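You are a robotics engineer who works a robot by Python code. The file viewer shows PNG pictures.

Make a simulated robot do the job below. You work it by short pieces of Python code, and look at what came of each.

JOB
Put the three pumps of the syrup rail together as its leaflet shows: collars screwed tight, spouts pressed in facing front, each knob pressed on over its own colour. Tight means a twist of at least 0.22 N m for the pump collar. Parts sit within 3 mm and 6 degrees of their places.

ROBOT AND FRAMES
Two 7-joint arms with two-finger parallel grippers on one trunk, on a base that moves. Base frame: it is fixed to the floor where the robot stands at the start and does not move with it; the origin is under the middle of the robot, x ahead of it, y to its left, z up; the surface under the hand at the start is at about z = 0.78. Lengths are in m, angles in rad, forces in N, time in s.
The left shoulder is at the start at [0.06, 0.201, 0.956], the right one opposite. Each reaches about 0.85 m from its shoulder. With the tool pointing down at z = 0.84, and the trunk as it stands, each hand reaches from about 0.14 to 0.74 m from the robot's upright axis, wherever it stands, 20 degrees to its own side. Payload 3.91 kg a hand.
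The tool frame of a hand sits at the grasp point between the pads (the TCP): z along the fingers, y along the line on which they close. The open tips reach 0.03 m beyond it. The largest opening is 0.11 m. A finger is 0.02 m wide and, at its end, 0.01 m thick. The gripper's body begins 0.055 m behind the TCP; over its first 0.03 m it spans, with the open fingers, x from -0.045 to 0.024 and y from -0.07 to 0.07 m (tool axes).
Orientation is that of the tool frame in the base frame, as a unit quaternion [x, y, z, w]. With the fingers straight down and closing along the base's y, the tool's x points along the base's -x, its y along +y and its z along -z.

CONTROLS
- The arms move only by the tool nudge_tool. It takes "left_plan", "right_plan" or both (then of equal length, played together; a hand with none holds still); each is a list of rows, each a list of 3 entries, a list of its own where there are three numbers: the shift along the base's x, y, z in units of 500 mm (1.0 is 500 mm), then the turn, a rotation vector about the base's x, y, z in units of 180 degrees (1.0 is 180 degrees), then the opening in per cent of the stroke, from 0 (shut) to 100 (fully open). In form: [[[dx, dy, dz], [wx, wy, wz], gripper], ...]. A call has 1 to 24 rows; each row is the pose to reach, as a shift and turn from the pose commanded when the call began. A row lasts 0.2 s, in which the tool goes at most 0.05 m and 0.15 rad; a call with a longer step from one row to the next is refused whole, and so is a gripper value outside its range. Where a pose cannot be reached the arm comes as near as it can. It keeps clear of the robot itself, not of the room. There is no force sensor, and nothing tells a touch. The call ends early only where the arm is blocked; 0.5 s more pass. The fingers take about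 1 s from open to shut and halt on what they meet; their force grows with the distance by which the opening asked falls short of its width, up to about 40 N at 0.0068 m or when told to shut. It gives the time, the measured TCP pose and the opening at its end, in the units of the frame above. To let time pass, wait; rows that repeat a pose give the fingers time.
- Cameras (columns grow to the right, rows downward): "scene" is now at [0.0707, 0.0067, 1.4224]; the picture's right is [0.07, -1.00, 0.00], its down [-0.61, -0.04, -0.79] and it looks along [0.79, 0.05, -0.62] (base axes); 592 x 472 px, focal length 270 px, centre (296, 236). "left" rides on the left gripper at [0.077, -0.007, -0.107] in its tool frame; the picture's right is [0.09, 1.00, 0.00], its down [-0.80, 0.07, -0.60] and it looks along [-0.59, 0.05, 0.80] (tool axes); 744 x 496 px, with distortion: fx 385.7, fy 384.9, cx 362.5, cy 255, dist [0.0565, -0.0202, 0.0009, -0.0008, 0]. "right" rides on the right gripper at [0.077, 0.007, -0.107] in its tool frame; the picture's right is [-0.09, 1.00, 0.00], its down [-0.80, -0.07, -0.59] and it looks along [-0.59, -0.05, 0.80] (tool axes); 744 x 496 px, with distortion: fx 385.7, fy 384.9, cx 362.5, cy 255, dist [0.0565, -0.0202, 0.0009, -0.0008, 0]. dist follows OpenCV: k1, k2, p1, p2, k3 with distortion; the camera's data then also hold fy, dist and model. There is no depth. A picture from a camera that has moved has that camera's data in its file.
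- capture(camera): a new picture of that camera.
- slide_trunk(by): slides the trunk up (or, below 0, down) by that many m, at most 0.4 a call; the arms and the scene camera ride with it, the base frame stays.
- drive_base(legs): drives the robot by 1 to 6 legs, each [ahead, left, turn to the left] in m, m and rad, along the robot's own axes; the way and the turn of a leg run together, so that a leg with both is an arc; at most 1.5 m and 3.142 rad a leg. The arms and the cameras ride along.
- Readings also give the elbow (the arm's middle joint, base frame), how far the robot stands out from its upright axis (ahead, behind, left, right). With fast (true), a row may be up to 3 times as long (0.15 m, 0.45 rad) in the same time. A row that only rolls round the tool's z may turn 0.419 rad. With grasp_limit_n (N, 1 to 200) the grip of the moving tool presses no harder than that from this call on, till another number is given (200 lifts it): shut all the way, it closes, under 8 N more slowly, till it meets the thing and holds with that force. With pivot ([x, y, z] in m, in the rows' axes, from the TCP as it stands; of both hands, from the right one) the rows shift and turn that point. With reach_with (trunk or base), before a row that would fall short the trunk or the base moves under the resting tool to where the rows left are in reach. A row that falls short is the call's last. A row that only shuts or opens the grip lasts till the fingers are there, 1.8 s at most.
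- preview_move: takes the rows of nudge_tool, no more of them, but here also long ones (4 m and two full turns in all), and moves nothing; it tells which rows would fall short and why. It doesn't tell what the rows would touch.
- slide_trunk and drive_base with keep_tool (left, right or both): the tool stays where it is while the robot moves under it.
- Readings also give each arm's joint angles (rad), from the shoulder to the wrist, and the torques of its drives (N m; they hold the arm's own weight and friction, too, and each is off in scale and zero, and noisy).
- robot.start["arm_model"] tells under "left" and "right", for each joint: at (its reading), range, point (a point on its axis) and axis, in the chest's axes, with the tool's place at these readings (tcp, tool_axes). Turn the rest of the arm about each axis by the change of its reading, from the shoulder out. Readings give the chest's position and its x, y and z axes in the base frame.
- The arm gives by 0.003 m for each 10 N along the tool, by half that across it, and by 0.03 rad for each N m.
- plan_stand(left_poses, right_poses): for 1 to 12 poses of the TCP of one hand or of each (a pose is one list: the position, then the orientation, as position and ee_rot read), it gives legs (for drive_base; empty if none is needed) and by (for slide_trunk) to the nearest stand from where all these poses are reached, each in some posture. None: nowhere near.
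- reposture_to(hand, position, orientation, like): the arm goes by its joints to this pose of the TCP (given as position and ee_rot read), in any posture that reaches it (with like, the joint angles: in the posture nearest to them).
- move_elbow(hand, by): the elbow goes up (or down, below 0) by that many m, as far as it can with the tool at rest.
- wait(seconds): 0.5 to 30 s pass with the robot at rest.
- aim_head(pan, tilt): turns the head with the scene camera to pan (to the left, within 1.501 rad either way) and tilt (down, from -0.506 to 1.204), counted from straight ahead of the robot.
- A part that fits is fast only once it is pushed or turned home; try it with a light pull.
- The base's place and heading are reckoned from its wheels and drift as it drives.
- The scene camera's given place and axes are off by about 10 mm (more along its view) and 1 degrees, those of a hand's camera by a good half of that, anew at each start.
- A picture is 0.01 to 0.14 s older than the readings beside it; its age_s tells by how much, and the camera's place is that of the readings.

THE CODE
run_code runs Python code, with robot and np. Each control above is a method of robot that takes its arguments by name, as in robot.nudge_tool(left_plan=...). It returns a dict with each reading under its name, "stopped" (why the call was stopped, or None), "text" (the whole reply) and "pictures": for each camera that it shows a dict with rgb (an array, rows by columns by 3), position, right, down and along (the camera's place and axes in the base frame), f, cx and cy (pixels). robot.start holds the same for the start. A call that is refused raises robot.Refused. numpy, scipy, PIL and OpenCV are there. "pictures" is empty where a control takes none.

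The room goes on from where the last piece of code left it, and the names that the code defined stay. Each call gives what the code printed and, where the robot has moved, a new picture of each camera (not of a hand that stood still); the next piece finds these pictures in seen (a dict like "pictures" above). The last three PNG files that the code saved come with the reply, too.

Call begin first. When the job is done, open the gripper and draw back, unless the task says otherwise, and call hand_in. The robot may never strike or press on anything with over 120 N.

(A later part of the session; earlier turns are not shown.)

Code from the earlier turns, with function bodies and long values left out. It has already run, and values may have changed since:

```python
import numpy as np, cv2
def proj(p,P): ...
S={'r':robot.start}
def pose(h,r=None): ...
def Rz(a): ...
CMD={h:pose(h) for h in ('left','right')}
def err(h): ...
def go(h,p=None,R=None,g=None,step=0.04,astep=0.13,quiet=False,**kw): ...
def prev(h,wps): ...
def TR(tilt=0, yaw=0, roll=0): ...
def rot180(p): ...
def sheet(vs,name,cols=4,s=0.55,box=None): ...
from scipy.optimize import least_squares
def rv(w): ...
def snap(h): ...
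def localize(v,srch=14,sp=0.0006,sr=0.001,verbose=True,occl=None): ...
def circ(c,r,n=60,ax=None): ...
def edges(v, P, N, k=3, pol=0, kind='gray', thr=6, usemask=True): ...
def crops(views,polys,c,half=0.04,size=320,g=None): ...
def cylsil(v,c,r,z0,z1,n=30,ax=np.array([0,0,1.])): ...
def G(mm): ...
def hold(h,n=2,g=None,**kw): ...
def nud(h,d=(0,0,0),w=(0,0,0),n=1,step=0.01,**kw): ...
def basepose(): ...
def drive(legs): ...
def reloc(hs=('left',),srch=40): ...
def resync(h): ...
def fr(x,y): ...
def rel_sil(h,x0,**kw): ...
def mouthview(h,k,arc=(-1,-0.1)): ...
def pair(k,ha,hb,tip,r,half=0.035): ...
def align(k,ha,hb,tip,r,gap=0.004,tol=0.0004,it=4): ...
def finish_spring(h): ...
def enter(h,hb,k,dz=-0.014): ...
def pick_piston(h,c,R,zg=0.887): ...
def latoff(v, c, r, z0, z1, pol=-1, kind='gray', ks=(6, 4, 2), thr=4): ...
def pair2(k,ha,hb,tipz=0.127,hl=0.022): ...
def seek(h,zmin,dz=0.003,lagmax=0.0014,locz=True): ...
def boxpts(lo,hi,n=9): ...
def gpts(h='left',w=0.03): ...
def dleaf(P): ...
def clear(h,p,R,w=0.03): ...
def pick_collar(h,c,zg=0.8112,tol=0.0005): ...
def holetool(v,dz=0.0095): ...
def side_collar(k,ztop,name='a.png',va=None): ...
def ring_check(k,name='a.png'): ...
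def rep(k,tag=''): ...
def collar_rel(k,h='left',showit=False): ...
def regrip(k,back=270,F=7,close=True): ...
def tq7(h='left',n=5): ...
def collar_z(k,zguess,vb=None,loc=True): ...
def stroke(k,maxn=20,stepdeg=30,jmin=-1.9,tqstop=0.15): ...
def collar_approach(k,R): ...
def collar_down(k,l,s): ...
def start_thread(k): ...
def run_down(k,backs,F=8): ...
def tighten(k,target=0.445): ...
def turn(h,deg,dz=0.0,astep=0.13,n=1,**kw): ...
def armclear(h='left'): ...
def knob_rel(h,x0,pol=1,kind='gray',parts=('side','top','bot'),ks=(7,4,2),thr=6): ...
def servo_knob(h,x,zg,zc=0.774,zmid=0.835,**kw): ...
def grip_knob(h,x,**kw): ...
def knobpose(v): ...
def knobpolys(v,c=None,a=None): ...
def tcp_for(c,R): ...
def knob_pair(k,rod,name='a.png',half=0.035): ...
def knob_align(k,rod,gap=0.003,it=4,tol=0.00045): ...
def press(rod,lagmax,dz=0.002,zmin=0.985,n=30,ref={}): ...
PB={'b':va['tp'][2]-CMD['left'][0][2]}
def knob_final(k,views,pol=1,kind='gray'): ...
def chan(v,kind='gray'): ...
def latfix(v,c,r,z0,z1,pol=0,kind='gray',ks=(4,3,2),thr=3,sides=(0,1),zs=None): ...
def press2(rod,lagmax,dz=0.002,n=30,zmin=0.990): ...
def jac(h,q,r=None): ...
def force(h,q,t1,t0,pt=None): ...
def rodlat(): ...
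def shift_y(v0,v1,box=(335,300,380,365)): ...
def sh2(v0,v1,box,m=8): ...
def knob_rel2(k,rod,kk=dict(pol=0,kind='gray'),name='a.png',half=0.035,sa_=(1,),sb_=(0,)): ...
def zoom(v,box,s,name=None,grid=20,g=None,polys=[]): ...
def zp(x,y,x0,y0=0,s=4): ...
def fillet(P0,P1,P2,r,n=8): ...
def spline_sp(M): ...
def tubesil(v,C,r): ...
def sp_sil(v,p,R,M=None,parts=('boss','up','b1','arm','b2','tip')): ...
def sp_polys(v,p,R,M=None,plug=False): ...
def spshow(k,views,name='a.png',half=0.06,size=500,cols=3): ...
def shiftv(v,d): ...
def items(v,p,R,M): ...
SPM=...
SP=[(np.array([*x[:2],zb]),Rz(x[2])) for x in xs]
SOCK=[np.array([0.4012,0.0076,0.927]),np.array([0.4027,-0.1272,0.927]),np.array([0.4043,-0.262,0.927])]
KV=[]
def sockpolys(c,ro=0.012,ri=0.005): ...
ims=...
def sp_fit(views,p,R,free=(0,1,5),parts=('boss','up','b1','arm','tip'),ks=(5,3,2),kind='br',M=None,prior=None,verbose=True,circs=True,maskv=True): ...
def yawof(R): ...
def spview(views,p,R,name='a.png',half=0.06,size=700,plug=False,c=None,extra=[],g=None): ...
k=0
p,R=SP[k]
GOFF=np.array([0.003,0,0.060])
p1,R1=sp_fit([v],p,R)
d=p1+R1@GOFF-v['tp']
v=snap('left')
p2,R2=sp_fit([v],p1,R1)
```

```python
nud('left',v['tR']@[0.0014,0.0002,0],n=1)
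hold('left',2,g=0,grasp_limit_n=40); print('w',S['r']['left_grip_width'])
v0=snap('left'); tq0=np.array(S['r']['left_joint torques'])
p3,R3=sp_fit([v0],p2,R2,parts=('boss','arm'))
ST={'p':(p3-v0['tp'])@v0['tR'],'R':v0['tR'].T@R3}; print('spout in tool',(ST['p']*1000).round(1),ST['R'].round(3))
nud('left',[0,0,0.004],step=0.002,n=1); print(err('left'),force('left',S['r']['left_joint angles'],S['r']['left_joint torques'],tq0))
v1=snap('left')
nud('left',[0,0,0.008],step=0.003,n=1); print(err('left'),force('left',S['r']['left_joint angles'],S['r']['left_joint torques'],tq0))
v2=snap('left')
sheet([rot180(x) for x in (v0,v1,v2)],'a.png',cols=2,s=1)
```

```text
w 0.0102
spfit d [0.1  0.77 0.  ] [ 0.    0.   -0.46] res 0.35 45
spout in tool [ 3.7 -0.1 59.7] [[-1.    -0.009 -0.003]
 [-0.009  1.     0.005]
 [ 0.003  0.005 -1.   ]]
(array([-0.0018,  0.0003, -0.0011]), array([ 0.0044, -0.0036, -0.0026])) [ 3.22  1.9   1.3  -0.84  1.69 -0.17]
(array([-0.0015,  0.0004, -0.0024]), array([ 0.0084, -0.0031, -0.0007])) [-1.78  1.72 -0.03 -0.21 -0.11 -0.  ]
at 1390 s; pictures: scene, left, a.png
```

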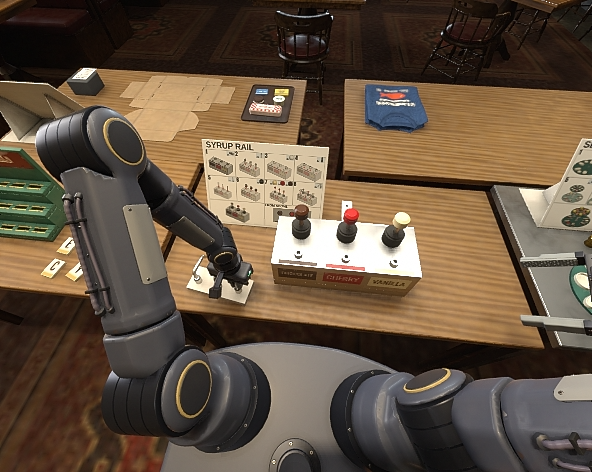

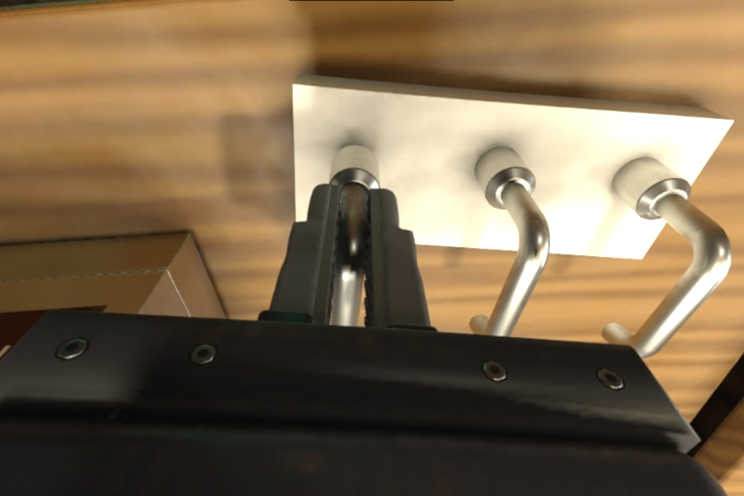

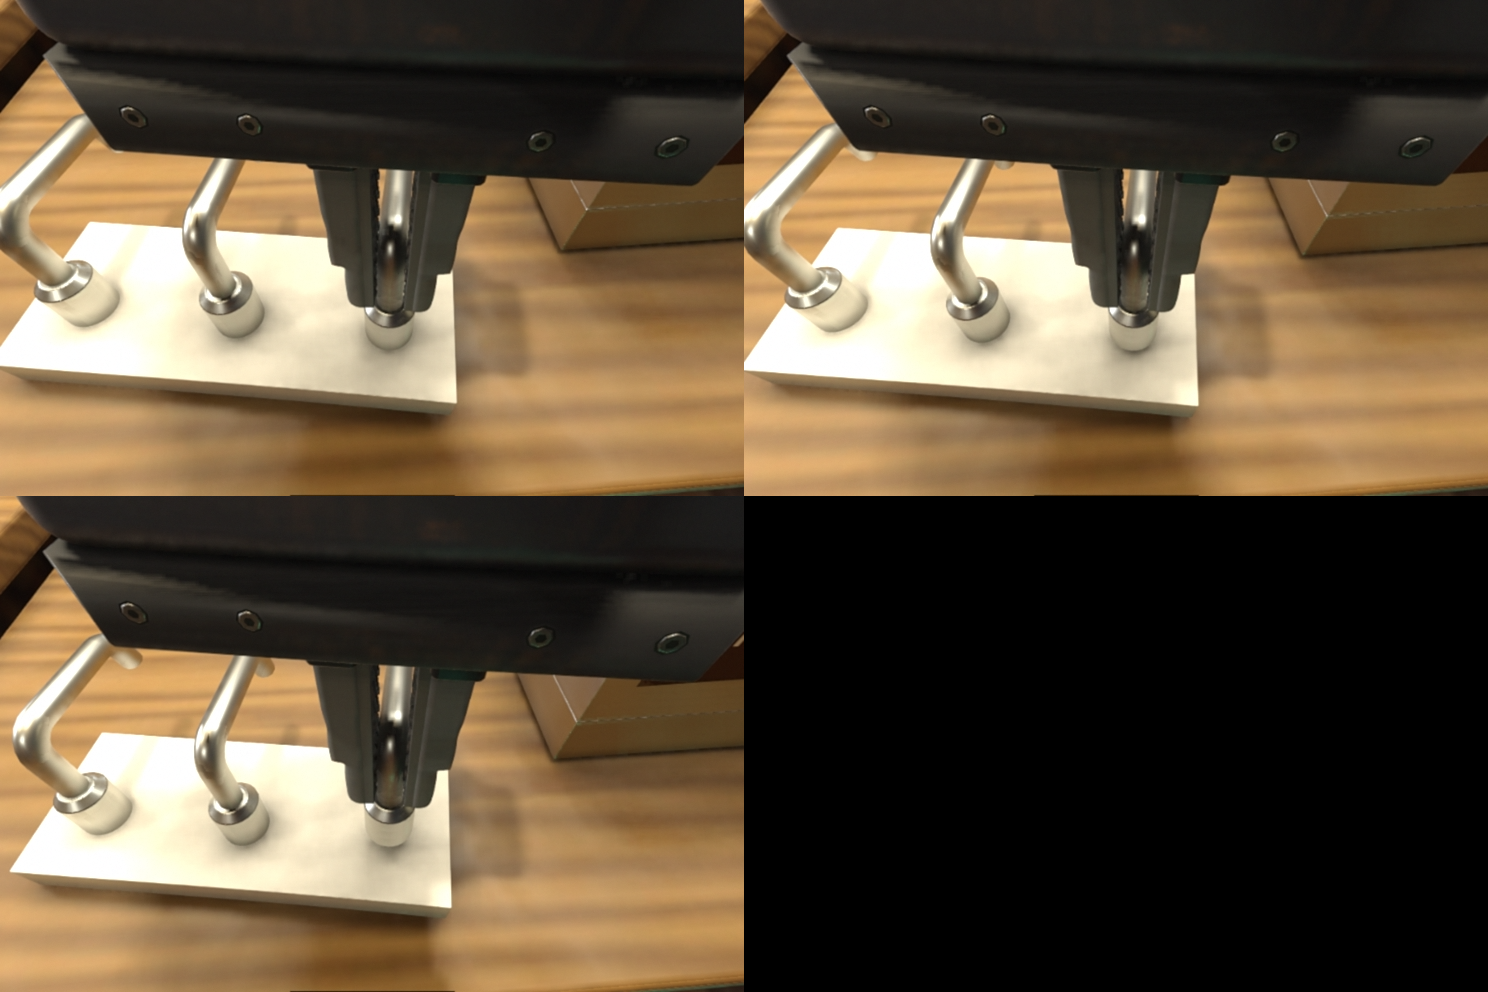

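```python
nud('left',[0,0,0.015],step=0.004,n=0)
nud('left',[0,0,0.03],step=0.015,n=1)
v3_=snap('left')
go('left',[0.34,0.17,1.06])
prev('right',[([0.30,-0.30,1.12],TR(47,72)),([0.36,-0.16,1.06],TR(47,72)),([0.365,-0.105,0.98],TR(47,72))])
sheet([rot180(v3_)],'a.png',cols=1,s=1)
```

```text
left p [0.3385 0.1697 1.0582] err mm [-1.5 -0.3 -1.8] deg [ 0.3 -0.3 -0. ] w 0.0102 q [0.166, 0.278, 0.339, 2.068, -0.555, 0.944, 0.353] tq [-3.11, -8.22, 2.59, -4.89, -0.08, -0.12, -0.05]
every row is in reach
at 1394 s; pictures: scene, left, a.png
```

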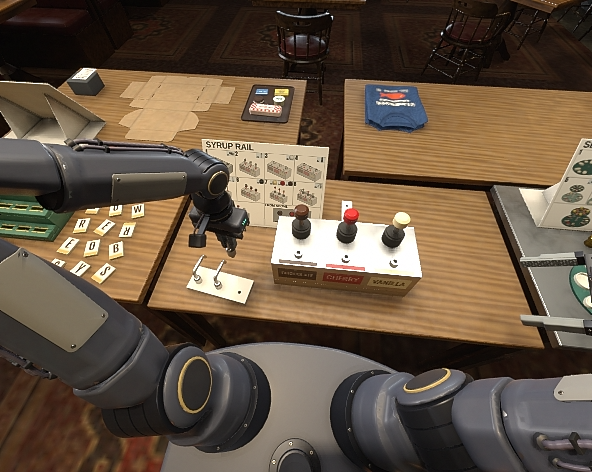

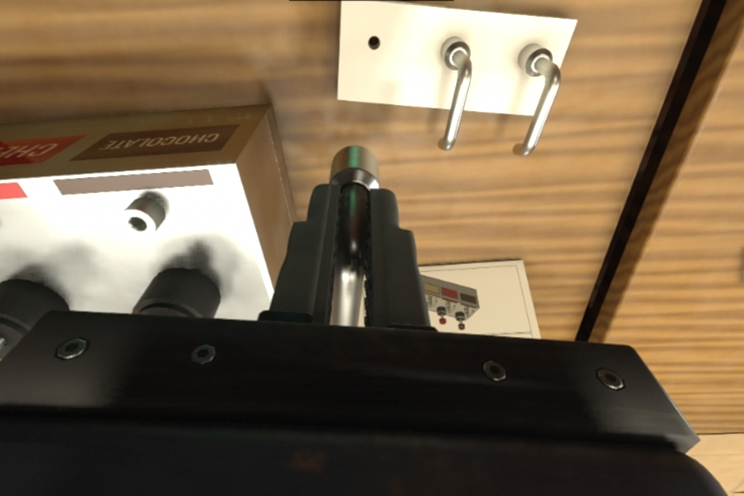

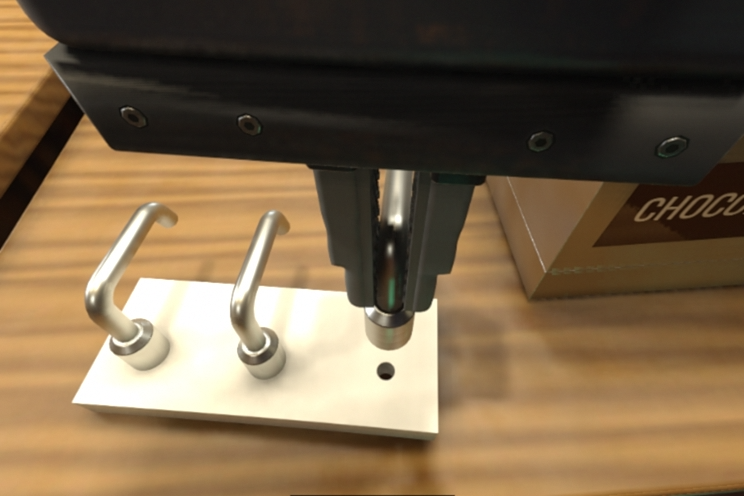

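```python
go('left',[0.36,0.10,1.09],quiet=True)
go('left',None,TR(0,0,-95),quiet=True)
RS=TR(0,0,-179.3)
go('left',None,RS)
def sp_now(v): return v['tp']+v['tR']@ST['p'], v['tR']@ST['R']
k=0
go('left',SOCK[k]-RS@ST['p']+[0,0,0.09],RS,quiet=True)
go('left',SOCK[k]-RS@ST['p']+[0,0,0.04],RS,step=0.02)
go('right',[0.30,-0.30,1.12],TR(47,72),quiet=True)
go('right',[0.355,-0.16,1.06],TR(47,72),quiet=True)
go('right',[0.36,-0.125,0.985],TR(47,72),step=0.02)
va=localize(snap('left')); vb=localize(snap('right'))
```

```text
left p [0.3591 0.1013 1.0891] err mm [-0.9  1.3 -0.9] deg [-0.1  0.6  0. ] w 0.0102 q [0.421, 0.518, 0.965, 1.93, -0.77, 1.232, -2.232] tq [-3.93, -10.82, 4.27, -5.31, 0.04, -0.08, 0.01]
left p [0.3958 0.0087 1.0251] err mm [-1.7  1.3 -1.6] deg [-0.1  0.6  0.1] w 0.0102 q [0.113, 0.841, 0.801, 1.775, -0.953, 1.185, -1.991] tq [-4.98, -13.2, 5.15, -4.21, -0.01, 0.0, -0.03]
right p [ 0.3599 -0.126   0.9847] err mm [-0.1 -1.  -0.3] deg [-0.1 -0.2 -0. ] w 0.1096 q [0.572, 0.627, 0.513, 2.239, 0.831, 0.239, -2.265] tq [-4.81, -9.84, 3.61, -1.06, 0.13, 0.66, 0.01]
few 0
loc n 24 d mm [ 0.44 -0.27 -0.58] deg [-0.04  0.03 -0.03] res 0.08
at 1408 s; pictures: scene, right, left
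```

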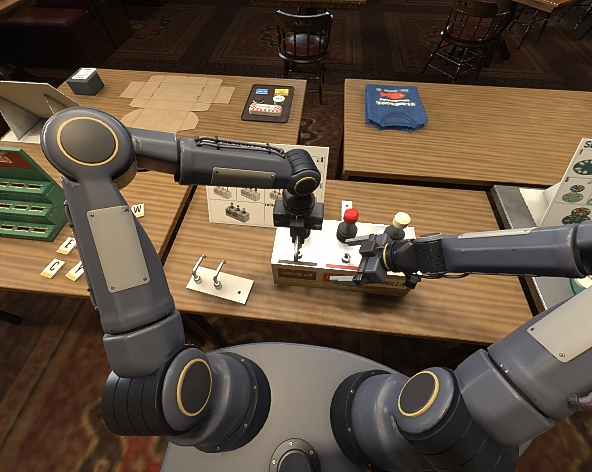

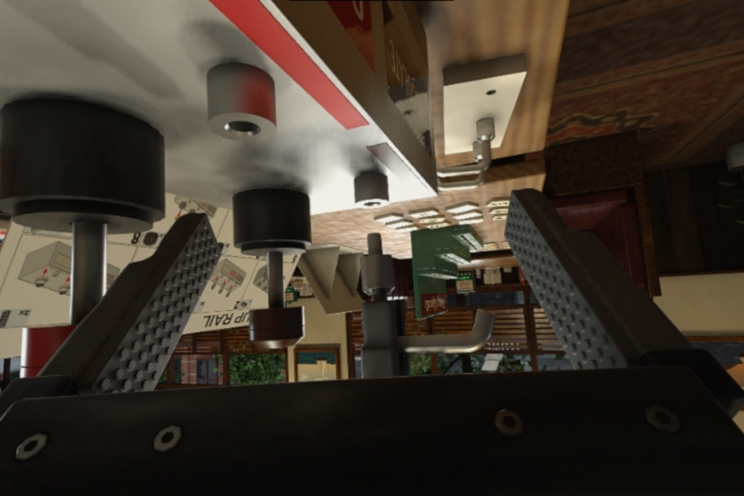

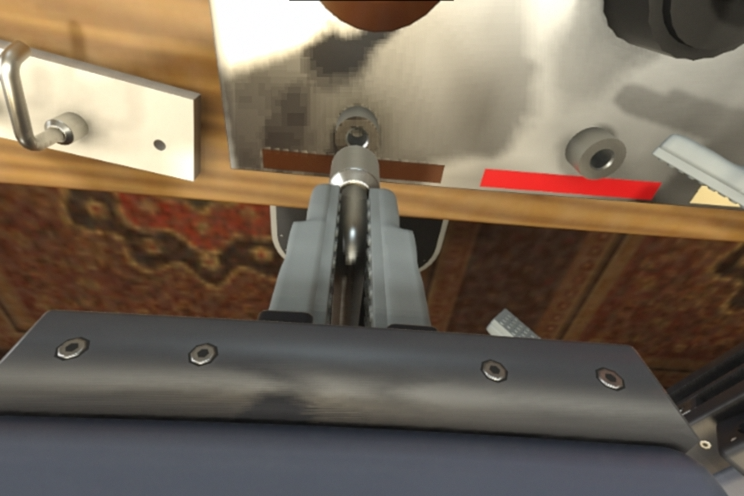

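```python
SPM.update(rp=0.005,lp=0.014)
ps,Rs=sp_now(va); print(ps,yawof(Rs),np.degrees(Rs[:2,2]))
def sockpolys(c,ro=0.0122,ri=0.0062): return [circ(c,ro),circ(c,ri),circ([c[0],c[1],0.9115],ro)]
ims=crops([va],sp_polys(va,ps,Rs,plug=True)+sockpolys(SOCK[0]),SOCK[0]+[0,0,0.015],0.035,750,0.8)
ims+=[np.ascontiguousarray(i[::-1,::-1]) for i in crops([vb],sp_polys(vb,ps,Rs,plug=True)+sockpolys(SOCK[0]),SOCK[0]+[0,0,0.02],0.045,750,0.6)]
sheet(ims,'a.png',cols=2,s=1)
ims=crops([va],[],SOCK[0]+[0,0,0.015],0.035,750,0.8)+[np.ascontiguousarray(i[::-1,::-1]) for i in crops([vb],[],SOCK[0]+[0,0,0.02],0.045,750,0.6)]
sheet(ims,'b.png',cols=2,s=1)
```

```text
[0.3985 0.0089 0.9652] -179.75611007895435 [ 0.3117 -0.126 ]
at 1408 s; pictures: a.png, b.png
```

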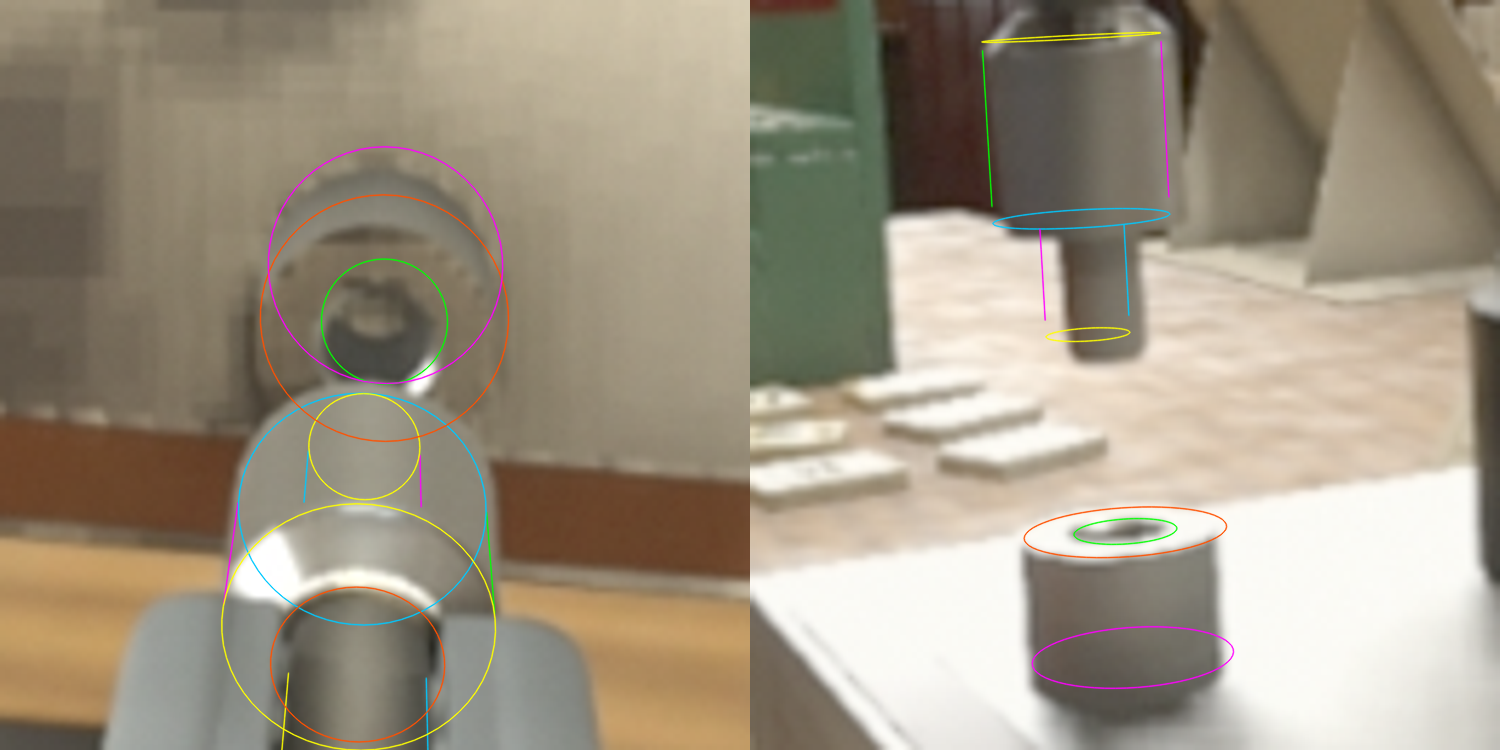

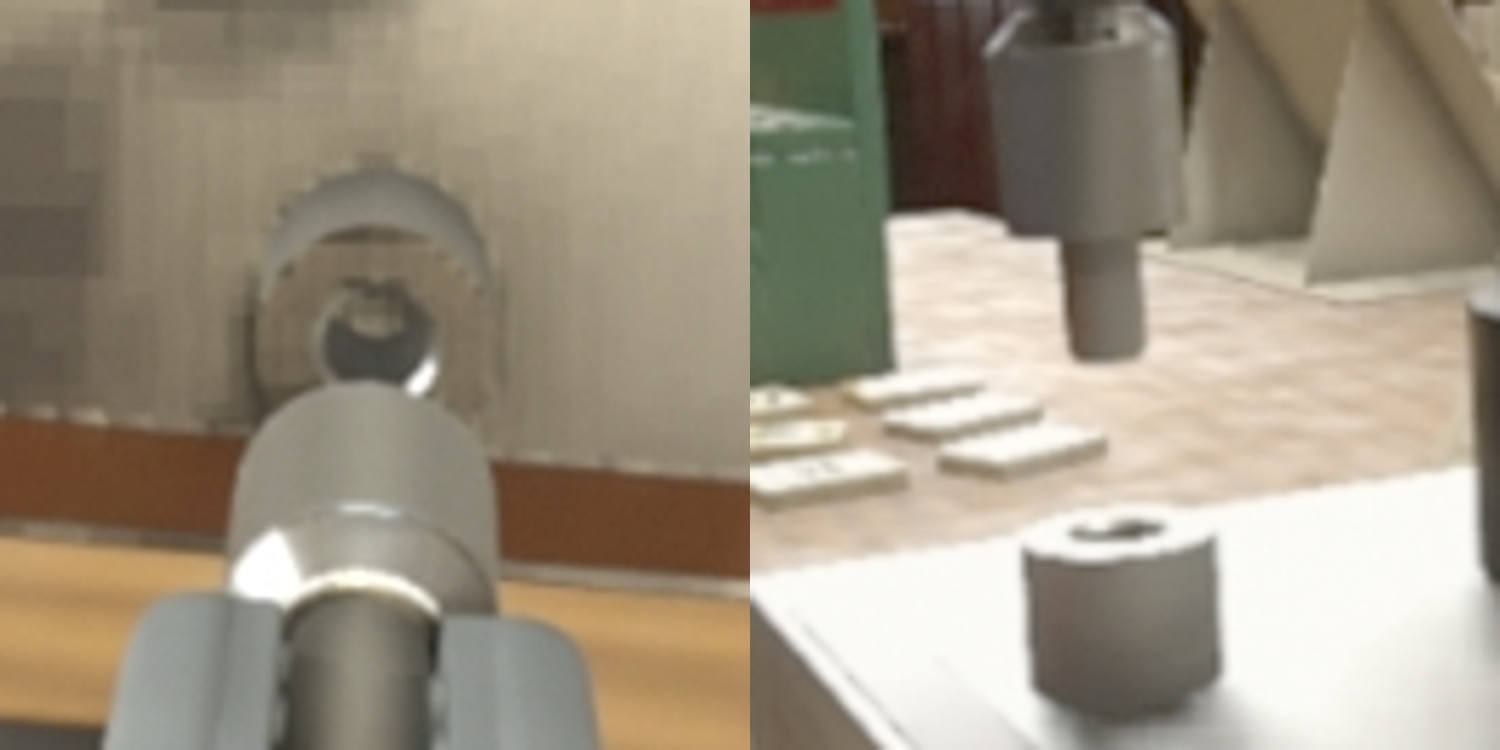

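```python
SPM.update(rp=0.0047,lp=0.015,rb=0.0109)
def arcfit(v,c,items,ks=(4,3,2),kind='gray',thr=2):
    # items: (dz,r,a0,a1,pol) arcs about the direction to the camera; free x,y
    c=np.array(c,float); x=np.zeros(2)
    def its(x):
        o=[]
        for dz,r,a0,a1,pol in items:
            cc=c+[x[0],x[1],dz]; d=v['position']-cc; d[2]=0; d/=np.linalg.norm(d); s=np.cross([0,0,1.],d); a=np.radians(np.linspace(a0,a1,30)); N=np.cos(a)[:,None]*d+np.sin(a)[:,None]*s; o.append((cc+r*N,N,pol))
        return o
    for k in ks:
        E=[(m,)+edges(v,P,N,k,pol,kind,thr,False) for m,(P,N,pol) in enumerate(its(x))]
        def f(y,sep=False):
            I=its(y); o=[((proj(v,I[m][0][i])[0]-px)*n).sum(1) for m,i,px,n in E if len(i)>2]
            return o if sep else np.concatenate(o)
        x=least_squares(f,x,loss='cauchy',f_scale=0.5,x_scale=0.001).x
    return c+[*x,0],[(len(e),round(float(np.median(e)),2)) for e in f(x,True)],[P for P,N,_ in its(x)]
def sp_rel(k,sock=None,name='a.png',guess=None,gb=0.6):
    va=snap('left'); vb=localize(snap('right'),verbose=False); ps,Rs=sp_now(va); sock=SOCK[k] if sock is None else sock
    # own view: boss and socket
    cb,nb,Pb=arcfit(va,ps,[(0,SPM['rb'],-85,85,0),(SPM['hb'],SPM['rb'],-80,80,0)],ks=(3,2))
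    cs,ns,Ps=arcfit(va,sock,[(0,0.0115,-70,70,0),(-0.0165,0.0115,-70,70,0)],ks=(5,3,2))
    tip=cb-Rs[:,2]*SPM['lp']; d=tip[:2]-va['position'][:2]; d/=np.linalg.norm(d); sa=np.array([-d[1],d[0]]); la=(tip-cs)[:2]@sa
    zt=ps[2]-SPM['lp']
    sb,kp,rp,n1=latoff(vb,tip if guess is None else guess,SPM['rp'],zt+0.001,zt+0.012,pol=0,ks=(5,3,2),thr=3)
    _,ks_,rs,n2=latoff(vb,sock,0.0115,0.913,0.925,pol=1,ks=(4,3,2),thr=3)
    lb=(kp-ks_)@sb
    off=np.linalg.solve(np.array([sa,sb]),[la,lb]); print('lat own %.2f side %.2f'%(la*1000,lb*1000),'off',(off*1000).round(2),'own-only',((tip-cs)[:2]*1000).round(2),'gap %.1f'%((zt-sock[2])*1000),'dia',round(rp*2000,1),round(rs*2000,1),nb,ns,n1,n2,'yaw %.1f'%yawof(Rs),'tilt',np.degrees(Rs[:2,2]).round(1))
    mid=np.array([sock[0],sock[1],sock[2]+0.01])
    pb=[P for P,N in cylsil(vb,[*kp,0],rp,zt,zt+0.015)]+[P for P,N in cylsil(vb,[*ks_,0],rs,0.911,0.927)]+[np.array([[*ks_,0.927],[*ks_,0.97]]),circ([*kp,zt],rp),circ([*ks_,0.927],rs)]
    sheet(crops([va],Pb+Ps+[circ(cs,0.0062)],mid,0.03,750,0.8)+[np.ascontiguousarray(i[::-1,::-1]) for i in crops([vb],pb,mid,0.04,750,gb)],name,cols=2,s=1)
    return off,va,vb,cs
res=sp_rel(0,np.array([0.399,0.0083,0.927]))
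```

```text
lat own -0.90 side 0.11 off [0.2  0.91] own-only [-0.39  0.88] gap 23.2 dia 9.7 23.5 [(29, -0.35), (25, 0.99)] [(22, 0.51), (24, -0.32)] [30, 30] [30, 30] yaw -179.8 tilt [ 0.3 -0.1]
at 1408 s; pictures: a.png
```

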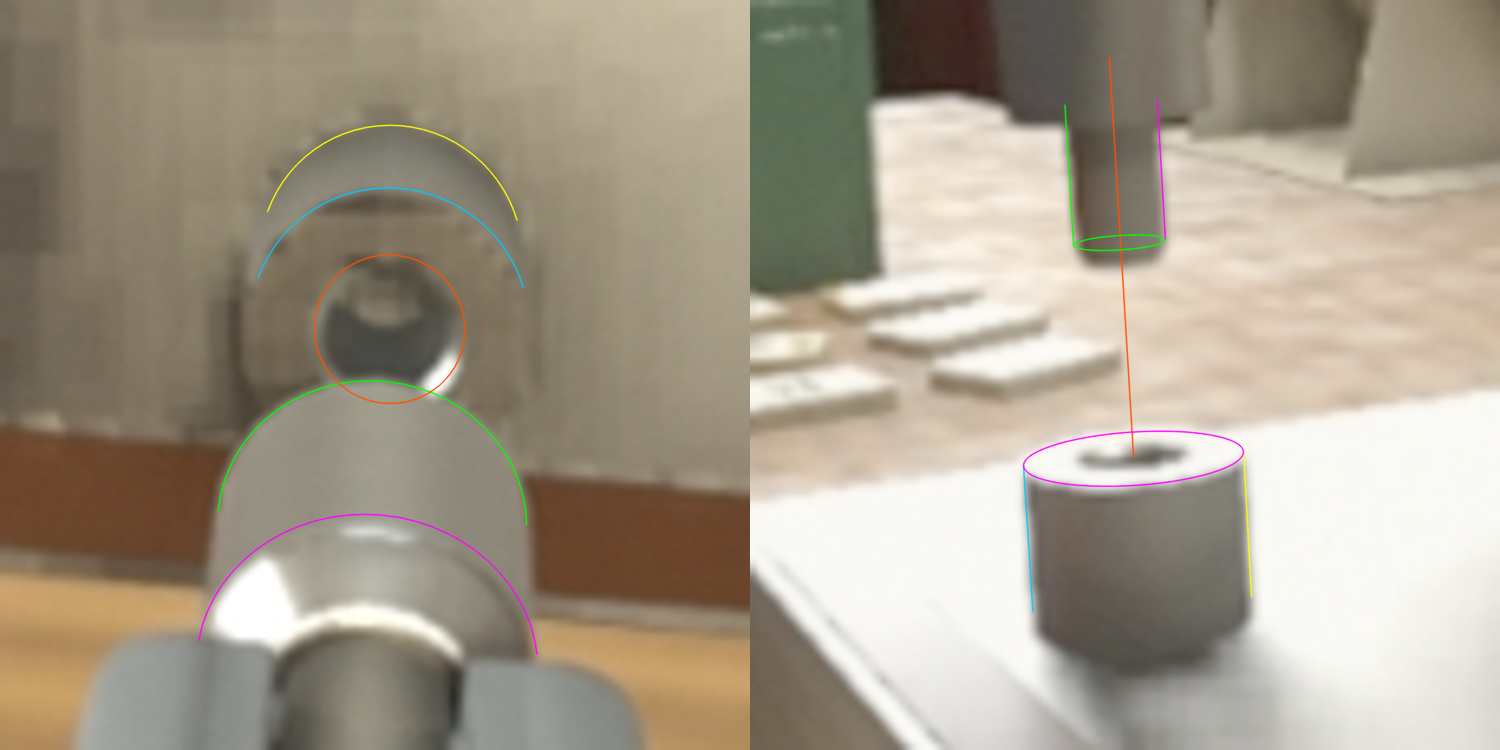

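```python
SPM.update(hb=0.0205)
nud('left',[-0.0002,-0.0007,-0.0175],[0,0,0.4],step=0.006,n=2)
res=sp_rel(0,res[3])
```

```text
lat own 0.57 side -0.67 off [ 0.52 -0.54] own-only [ 0.02 -0.57] gap 6.6 dia 9.6 23.5 [(30, -0.08), (13, 0.85)] [(23, 0.14), (30, -0.12)] [30, 30] [30, 30] yaw -179.3 tilt [-0.2 -0.3]
at 1409 s; pictures: scene, left, a.png
```

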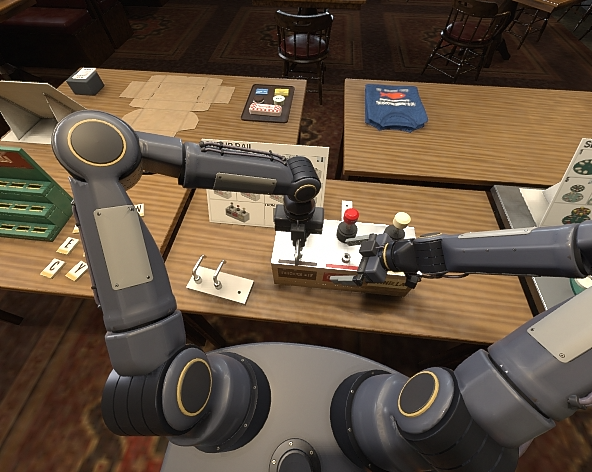

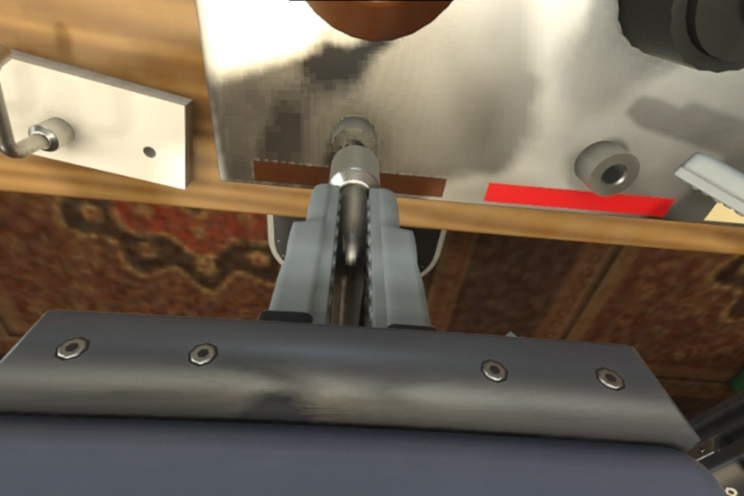

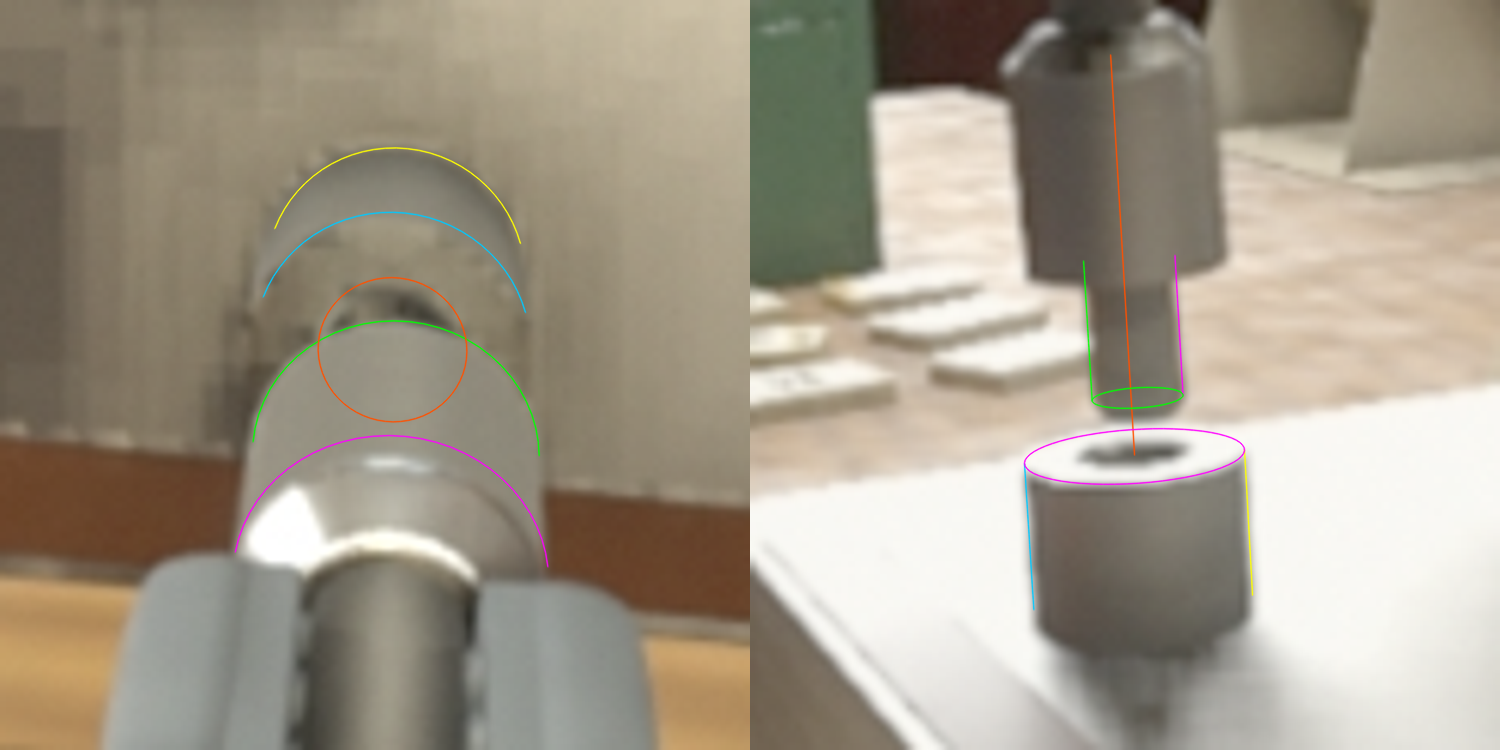

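```python
def Fz(tq0): return force('left',S['r']['left_joint angles'],S['r']['left_joint torques'],tq0)
def sp_press(k,n,tq0,dz=0.002,lagmax=0.004,sock=None,pics=None):
    for i in range(n):
        nud('left',[0,0,-dz],step=0.002,n=1)
        va=snap('left'); tz=(va['tp'][2]+pose('left')[0][2])/2; ps,Rs=sp_now(va); cz=ps[2]+tz-va['tp'][2]; lag=tz-CMD['left'][0][2]-PB['b']
        print('boss gap %.1f'%((cz-0.927)*1000),'xy',((ps-SOCK[k])[:2]*1000).round(1),'tilt',np.degrees(Rs[:2,2]).round(1),'lag %.1f'%(lag*1000),'F',Fz(tq0)[:3],'w',S['r']['left_grip_width'])
        if pics is not None: pics.append(snap('right'))
        if lag>lagmax: break
def sidestrip(k,vs,name='a.png',size=375,cols=4):
    ims=[]
    for v in vs: ims+=[np.ascontiguousarray(i[::-1,::-1]) for i in crops([v],[],SOCK[k]+[0,0,0.012],0.032,size,0.6)]
    sheet(ims,name,cols=cols,s=1)
nud('left',[-0.0004,0.0004,-0.001],n=2)
v=snap('left'); PB['b']=(v['tp'][2]+pose('left')[0][2])/2-CMD['left'][0][2]; tq0=np.array(S['r']['left_joint torques']); print(PB)
PI=[snap('right')]
sp_press(0,11,tq0,pics=PI)
sidestrip(0,PI)
```

```text
{'b': np.float64(-0.0021189376731207687)}
boss gap 17.6 xy [-2.9  0.4] tilt [-0.2 -0.3] lag 0.3 F [-0.74  0.7   0.99] w 0.0102
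boss gap 16.7 xy [-3.4 -0.7] tilt [-0.2 -0.3] lag 1.3 F [-1.96  2.8   2.22] w 0.0102
boss gap 15.0 xy [-2.8  0.4] tilt [-0.1 -0.6] lag 1.6 F [-1.01  2.03  5.3 ] w 0.0102
boss gap 10.9 xy [-3.   0.8] tilt [-0.  -0.5] lag -0.5 F [-2.75  1.17  1.01] w 0.0102
boss gap 9.3 xy [-3.4 -0.6] tilt [ 0.2 -0.7] lag -0.0 F [-4.1   4.96  2.81] w 0.0102
boss gap 6.7 xy [-3.7  0.1] tilt [ 0.2 -0.6] lag -0.7 F [-4.01  4.09  2.81] w 0.0102
boss gap 5.6 xy [-2.5  0.9] tilt [ 0.3 -0.7] lag 0.2 F [-3.78  4.02  2.06] w 0.0102
boss gap 3.5 xy [-1.5  0.1] tilt [ 0.3 -0.8] lag 0.2 F [-3.34  4.06  2.79] w 0.0102
boss gap 1.2 xy [-1.7 -0.1] tilt [ 0.4 -0.6] lag -0.2 F [1.99 5.03 3.4 ] w 0.0103
boss gap 1.2 xy [-1.6 -0.1] tilt [ 0.3 -0.5] lag 1.8 F [2.62 0.9  4.38] w 0.0102
boss gap 1.1 xy [-1.5 -0.2] tilt [ 0.2 -0.5] lag 3.8 F [ 0.62  3.37 10.07] w 0.0102
at 1415 s; pictures: scene, left, a.png
```

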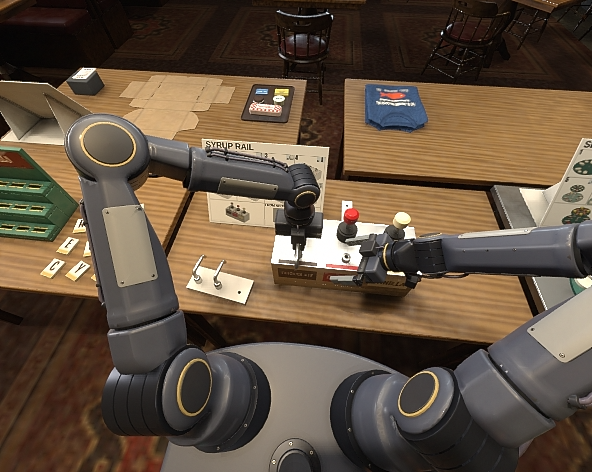

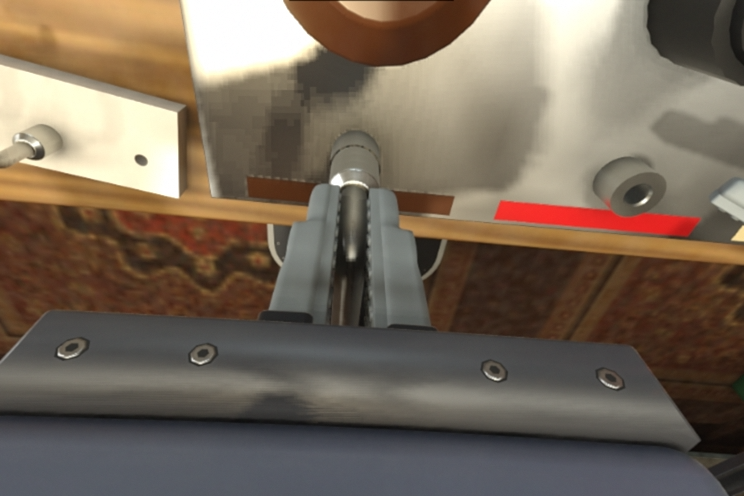

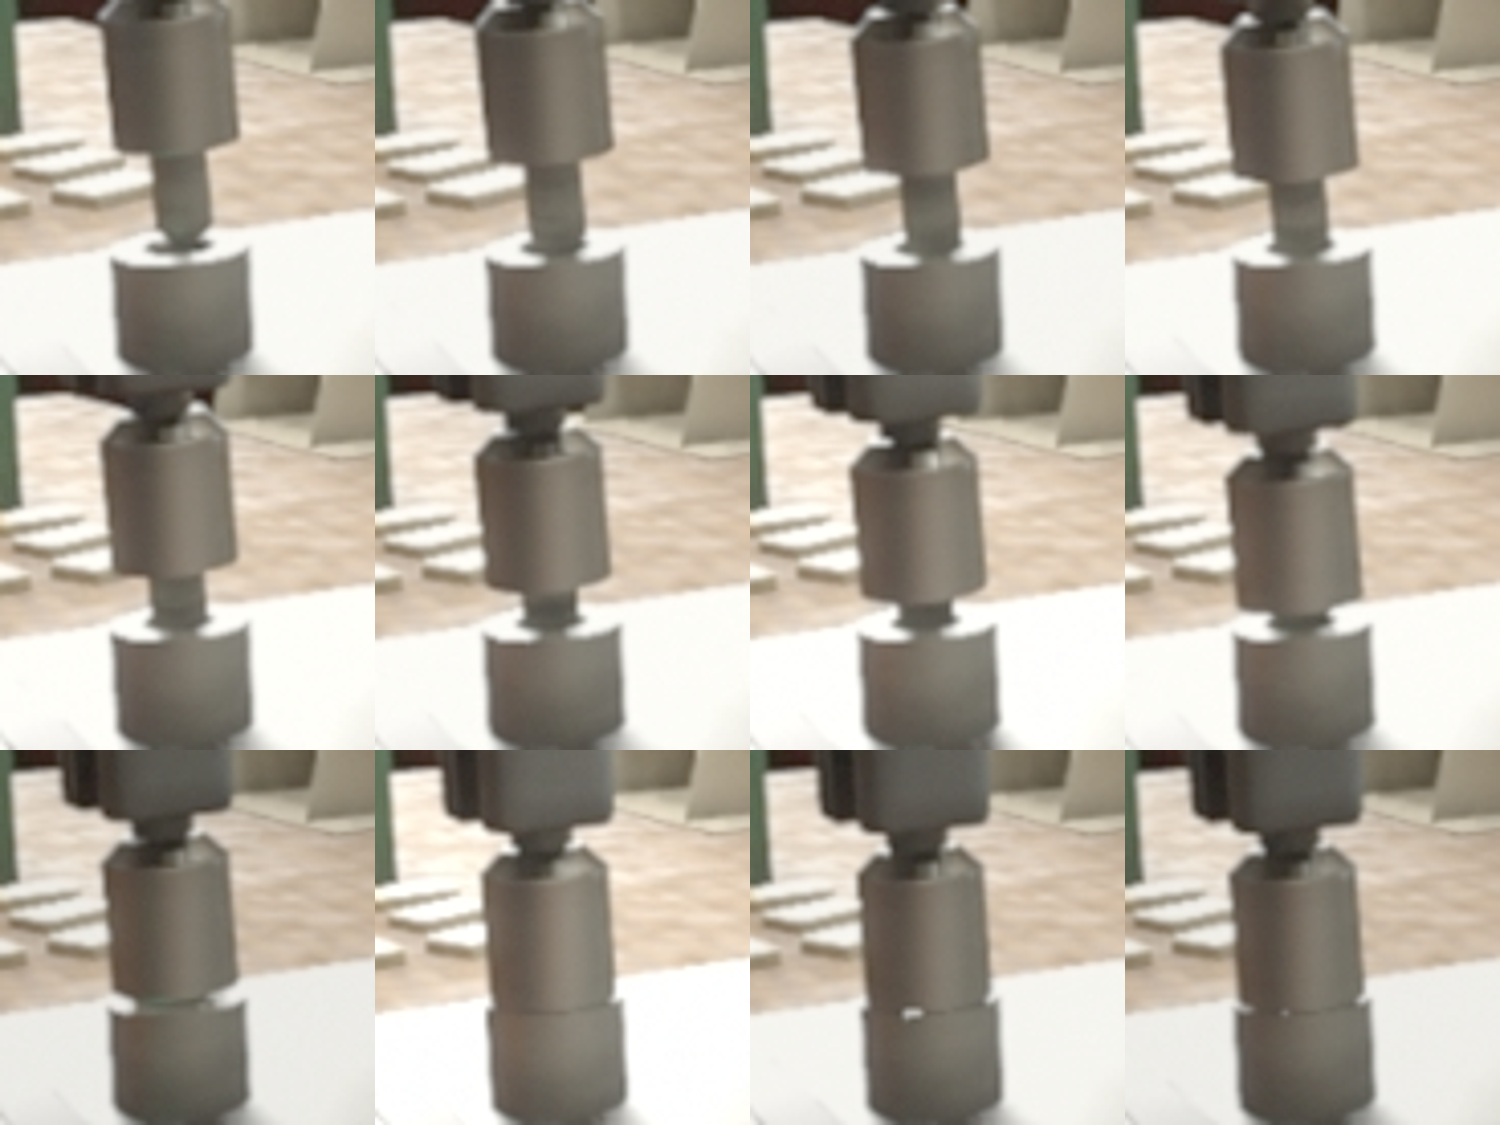

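```python
PI=[]
sp_press(0,4,tq0,lagmax=0.0105,pics=PI)
lag=pose('left')[0][2]-CMD['left'][0][2]-PB['b']
nud('left',[0,0,lag-0.001],step=0.003,n=2); print('eased',err('left')[0],Fz(tq0)[:3]); PI.append(snap('right'))
for i in range(3):
    nud('left',[0,0,0.0012],n=2); print('pull',(pose('left')[0][2]-CMD['left'][0][2]-PB['b'])*1000,pose('left')[0][2],Fz(tq0)[:3]); PI.append(snap('right'))
sidestrip(0,PI)
```

```text
boss gap 1.5 xy [-2.7  0.6] tilt [ 0.3 -0.4] lag 6.2 F [-2.58  5.71 16.9 ] w 0.0102
boss gap 1.6 xy [-2.6  0.6] tilt [ 0.2 -0.4] lag 8.2 F [-2.26  5.41 22.01] w 0.0102
boss gap 1.6 xy [-2.5  0.6] tilt [ 0.2 -0.4] lag 10.2 F [-2.64  5.21 25.42] w 0.0102
boss gap 1.3 xy [-1.  -0.3] tilt [-0.1 -0.3] lag 11.9 F [ 2.63  3.56 26.26] w 0.0102
eased [ 0.0003  0.0015 -0.0011] [1.68 3.07 0.82]
pull -0.19999999999997797 0.9878 [ 1.64  2.39 -2.78]
pull -1.3999999999999568 0.9878 [ 2.95  1.41 -4.89]
pull -2.5999999999999357 0.9878 [ 2.51  2.12 -4.1 ]
at 1421 s; pictures: scene, a.png
```

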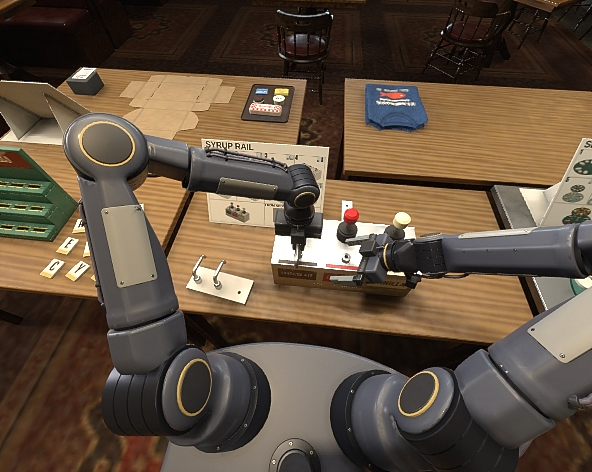

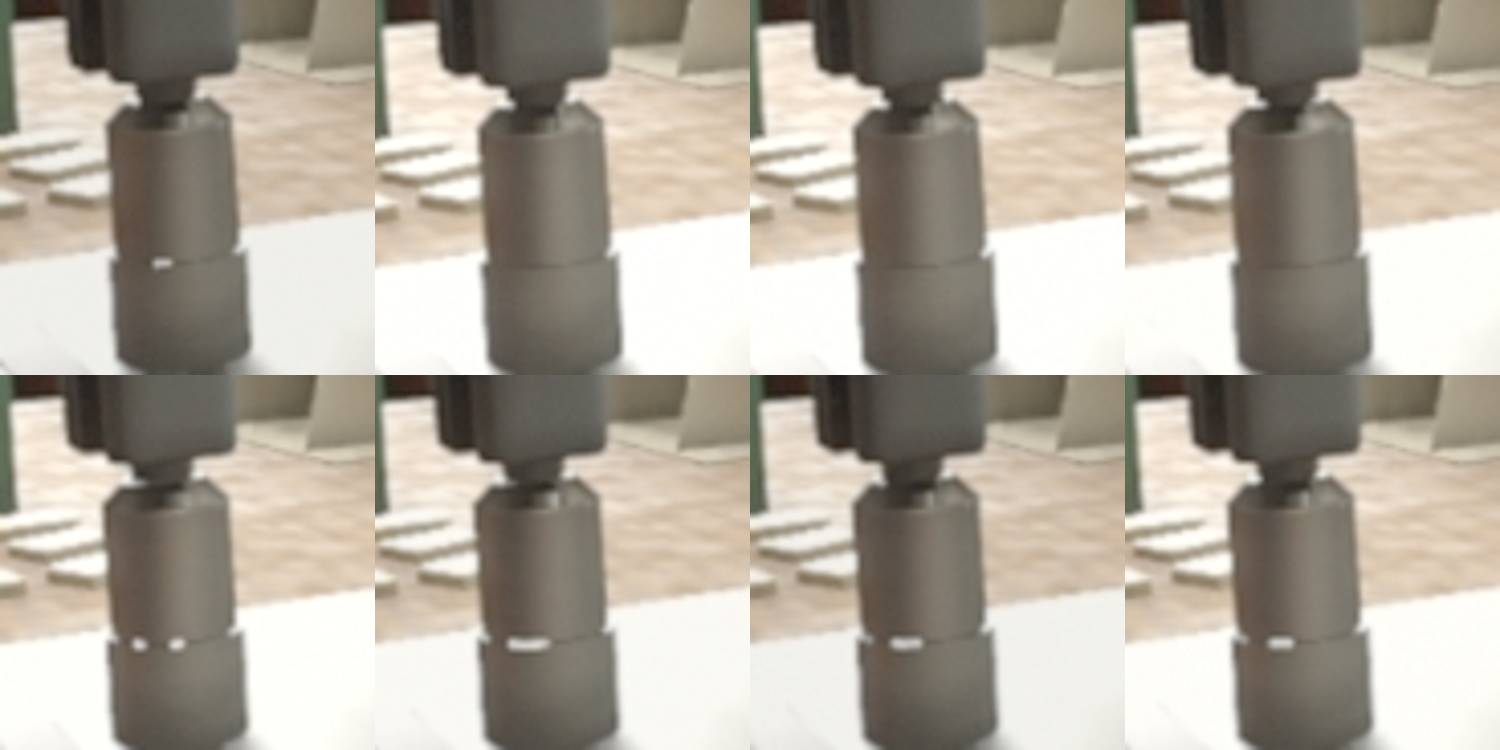

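```python
PI=[]
nud('left',[0,0,0.0013],n=2); print('pull',(pose('left')[0][2]-CMD['left'][0][2]-PB['b'])*1000,pose('left')[0][2],Fz(tq0)[:3]); PI.append(snap('right'))
lag=pose('left')[0][2]-CMD['left'][0][2]-PB['b']
nud('left',[0,0,lag-0.0105],step=0.003,n=2); print('press',(pose('left')[0][2]-CMD['left'][0][2]-PB['b'])*1000,pose('left')[0][2],Fz(tq0)[:3]); PI.append(snap('right'))
nud('left',[0,0,0.0095],step=0.003,n=2); print('eased',err('left'),Fz(tq0)[:3]); PI.append(snap('right'))
hold('left',2,g=G(34)); PI.append(snap('right'))
sidestrip(0,PI)
va=snap('left'); vb=localize(snap('right'))
p_,R_=sp_fit([va],np.array([0.3988,0.008,0.927]),Rz(180.7),parts=('boss','up','arm'),kind='gray'); print(p_,yawof(R_))
spview([va,vb],p_,R_,'b.png',g=0.7)
```

```text
pull 1.1102230246251565e-13 0.9917 [3.12 3.06 0.36]
press 6.799999999999917 0.988 [ 5.92  3.45 14.75]
eased (array([ 0.0001, -0.0003, -0.0014]), array([ 0.0074, -0.0067,  0.0036])) [ 1.63  3.13 -1.06]
loc n 25 d mm [ 0.65 -0.72  0.06] deg [-0.08 -0.02 -0.01] res 0.12
spfit d [-2.5   0.62  0.  ] [ 0.    0.   -0.01] res 0.95 101
[0.3963 0.0086 0.927 ] -179.30691297711513
at 1425 s; pictures: scene, left, a.png, b.png
```

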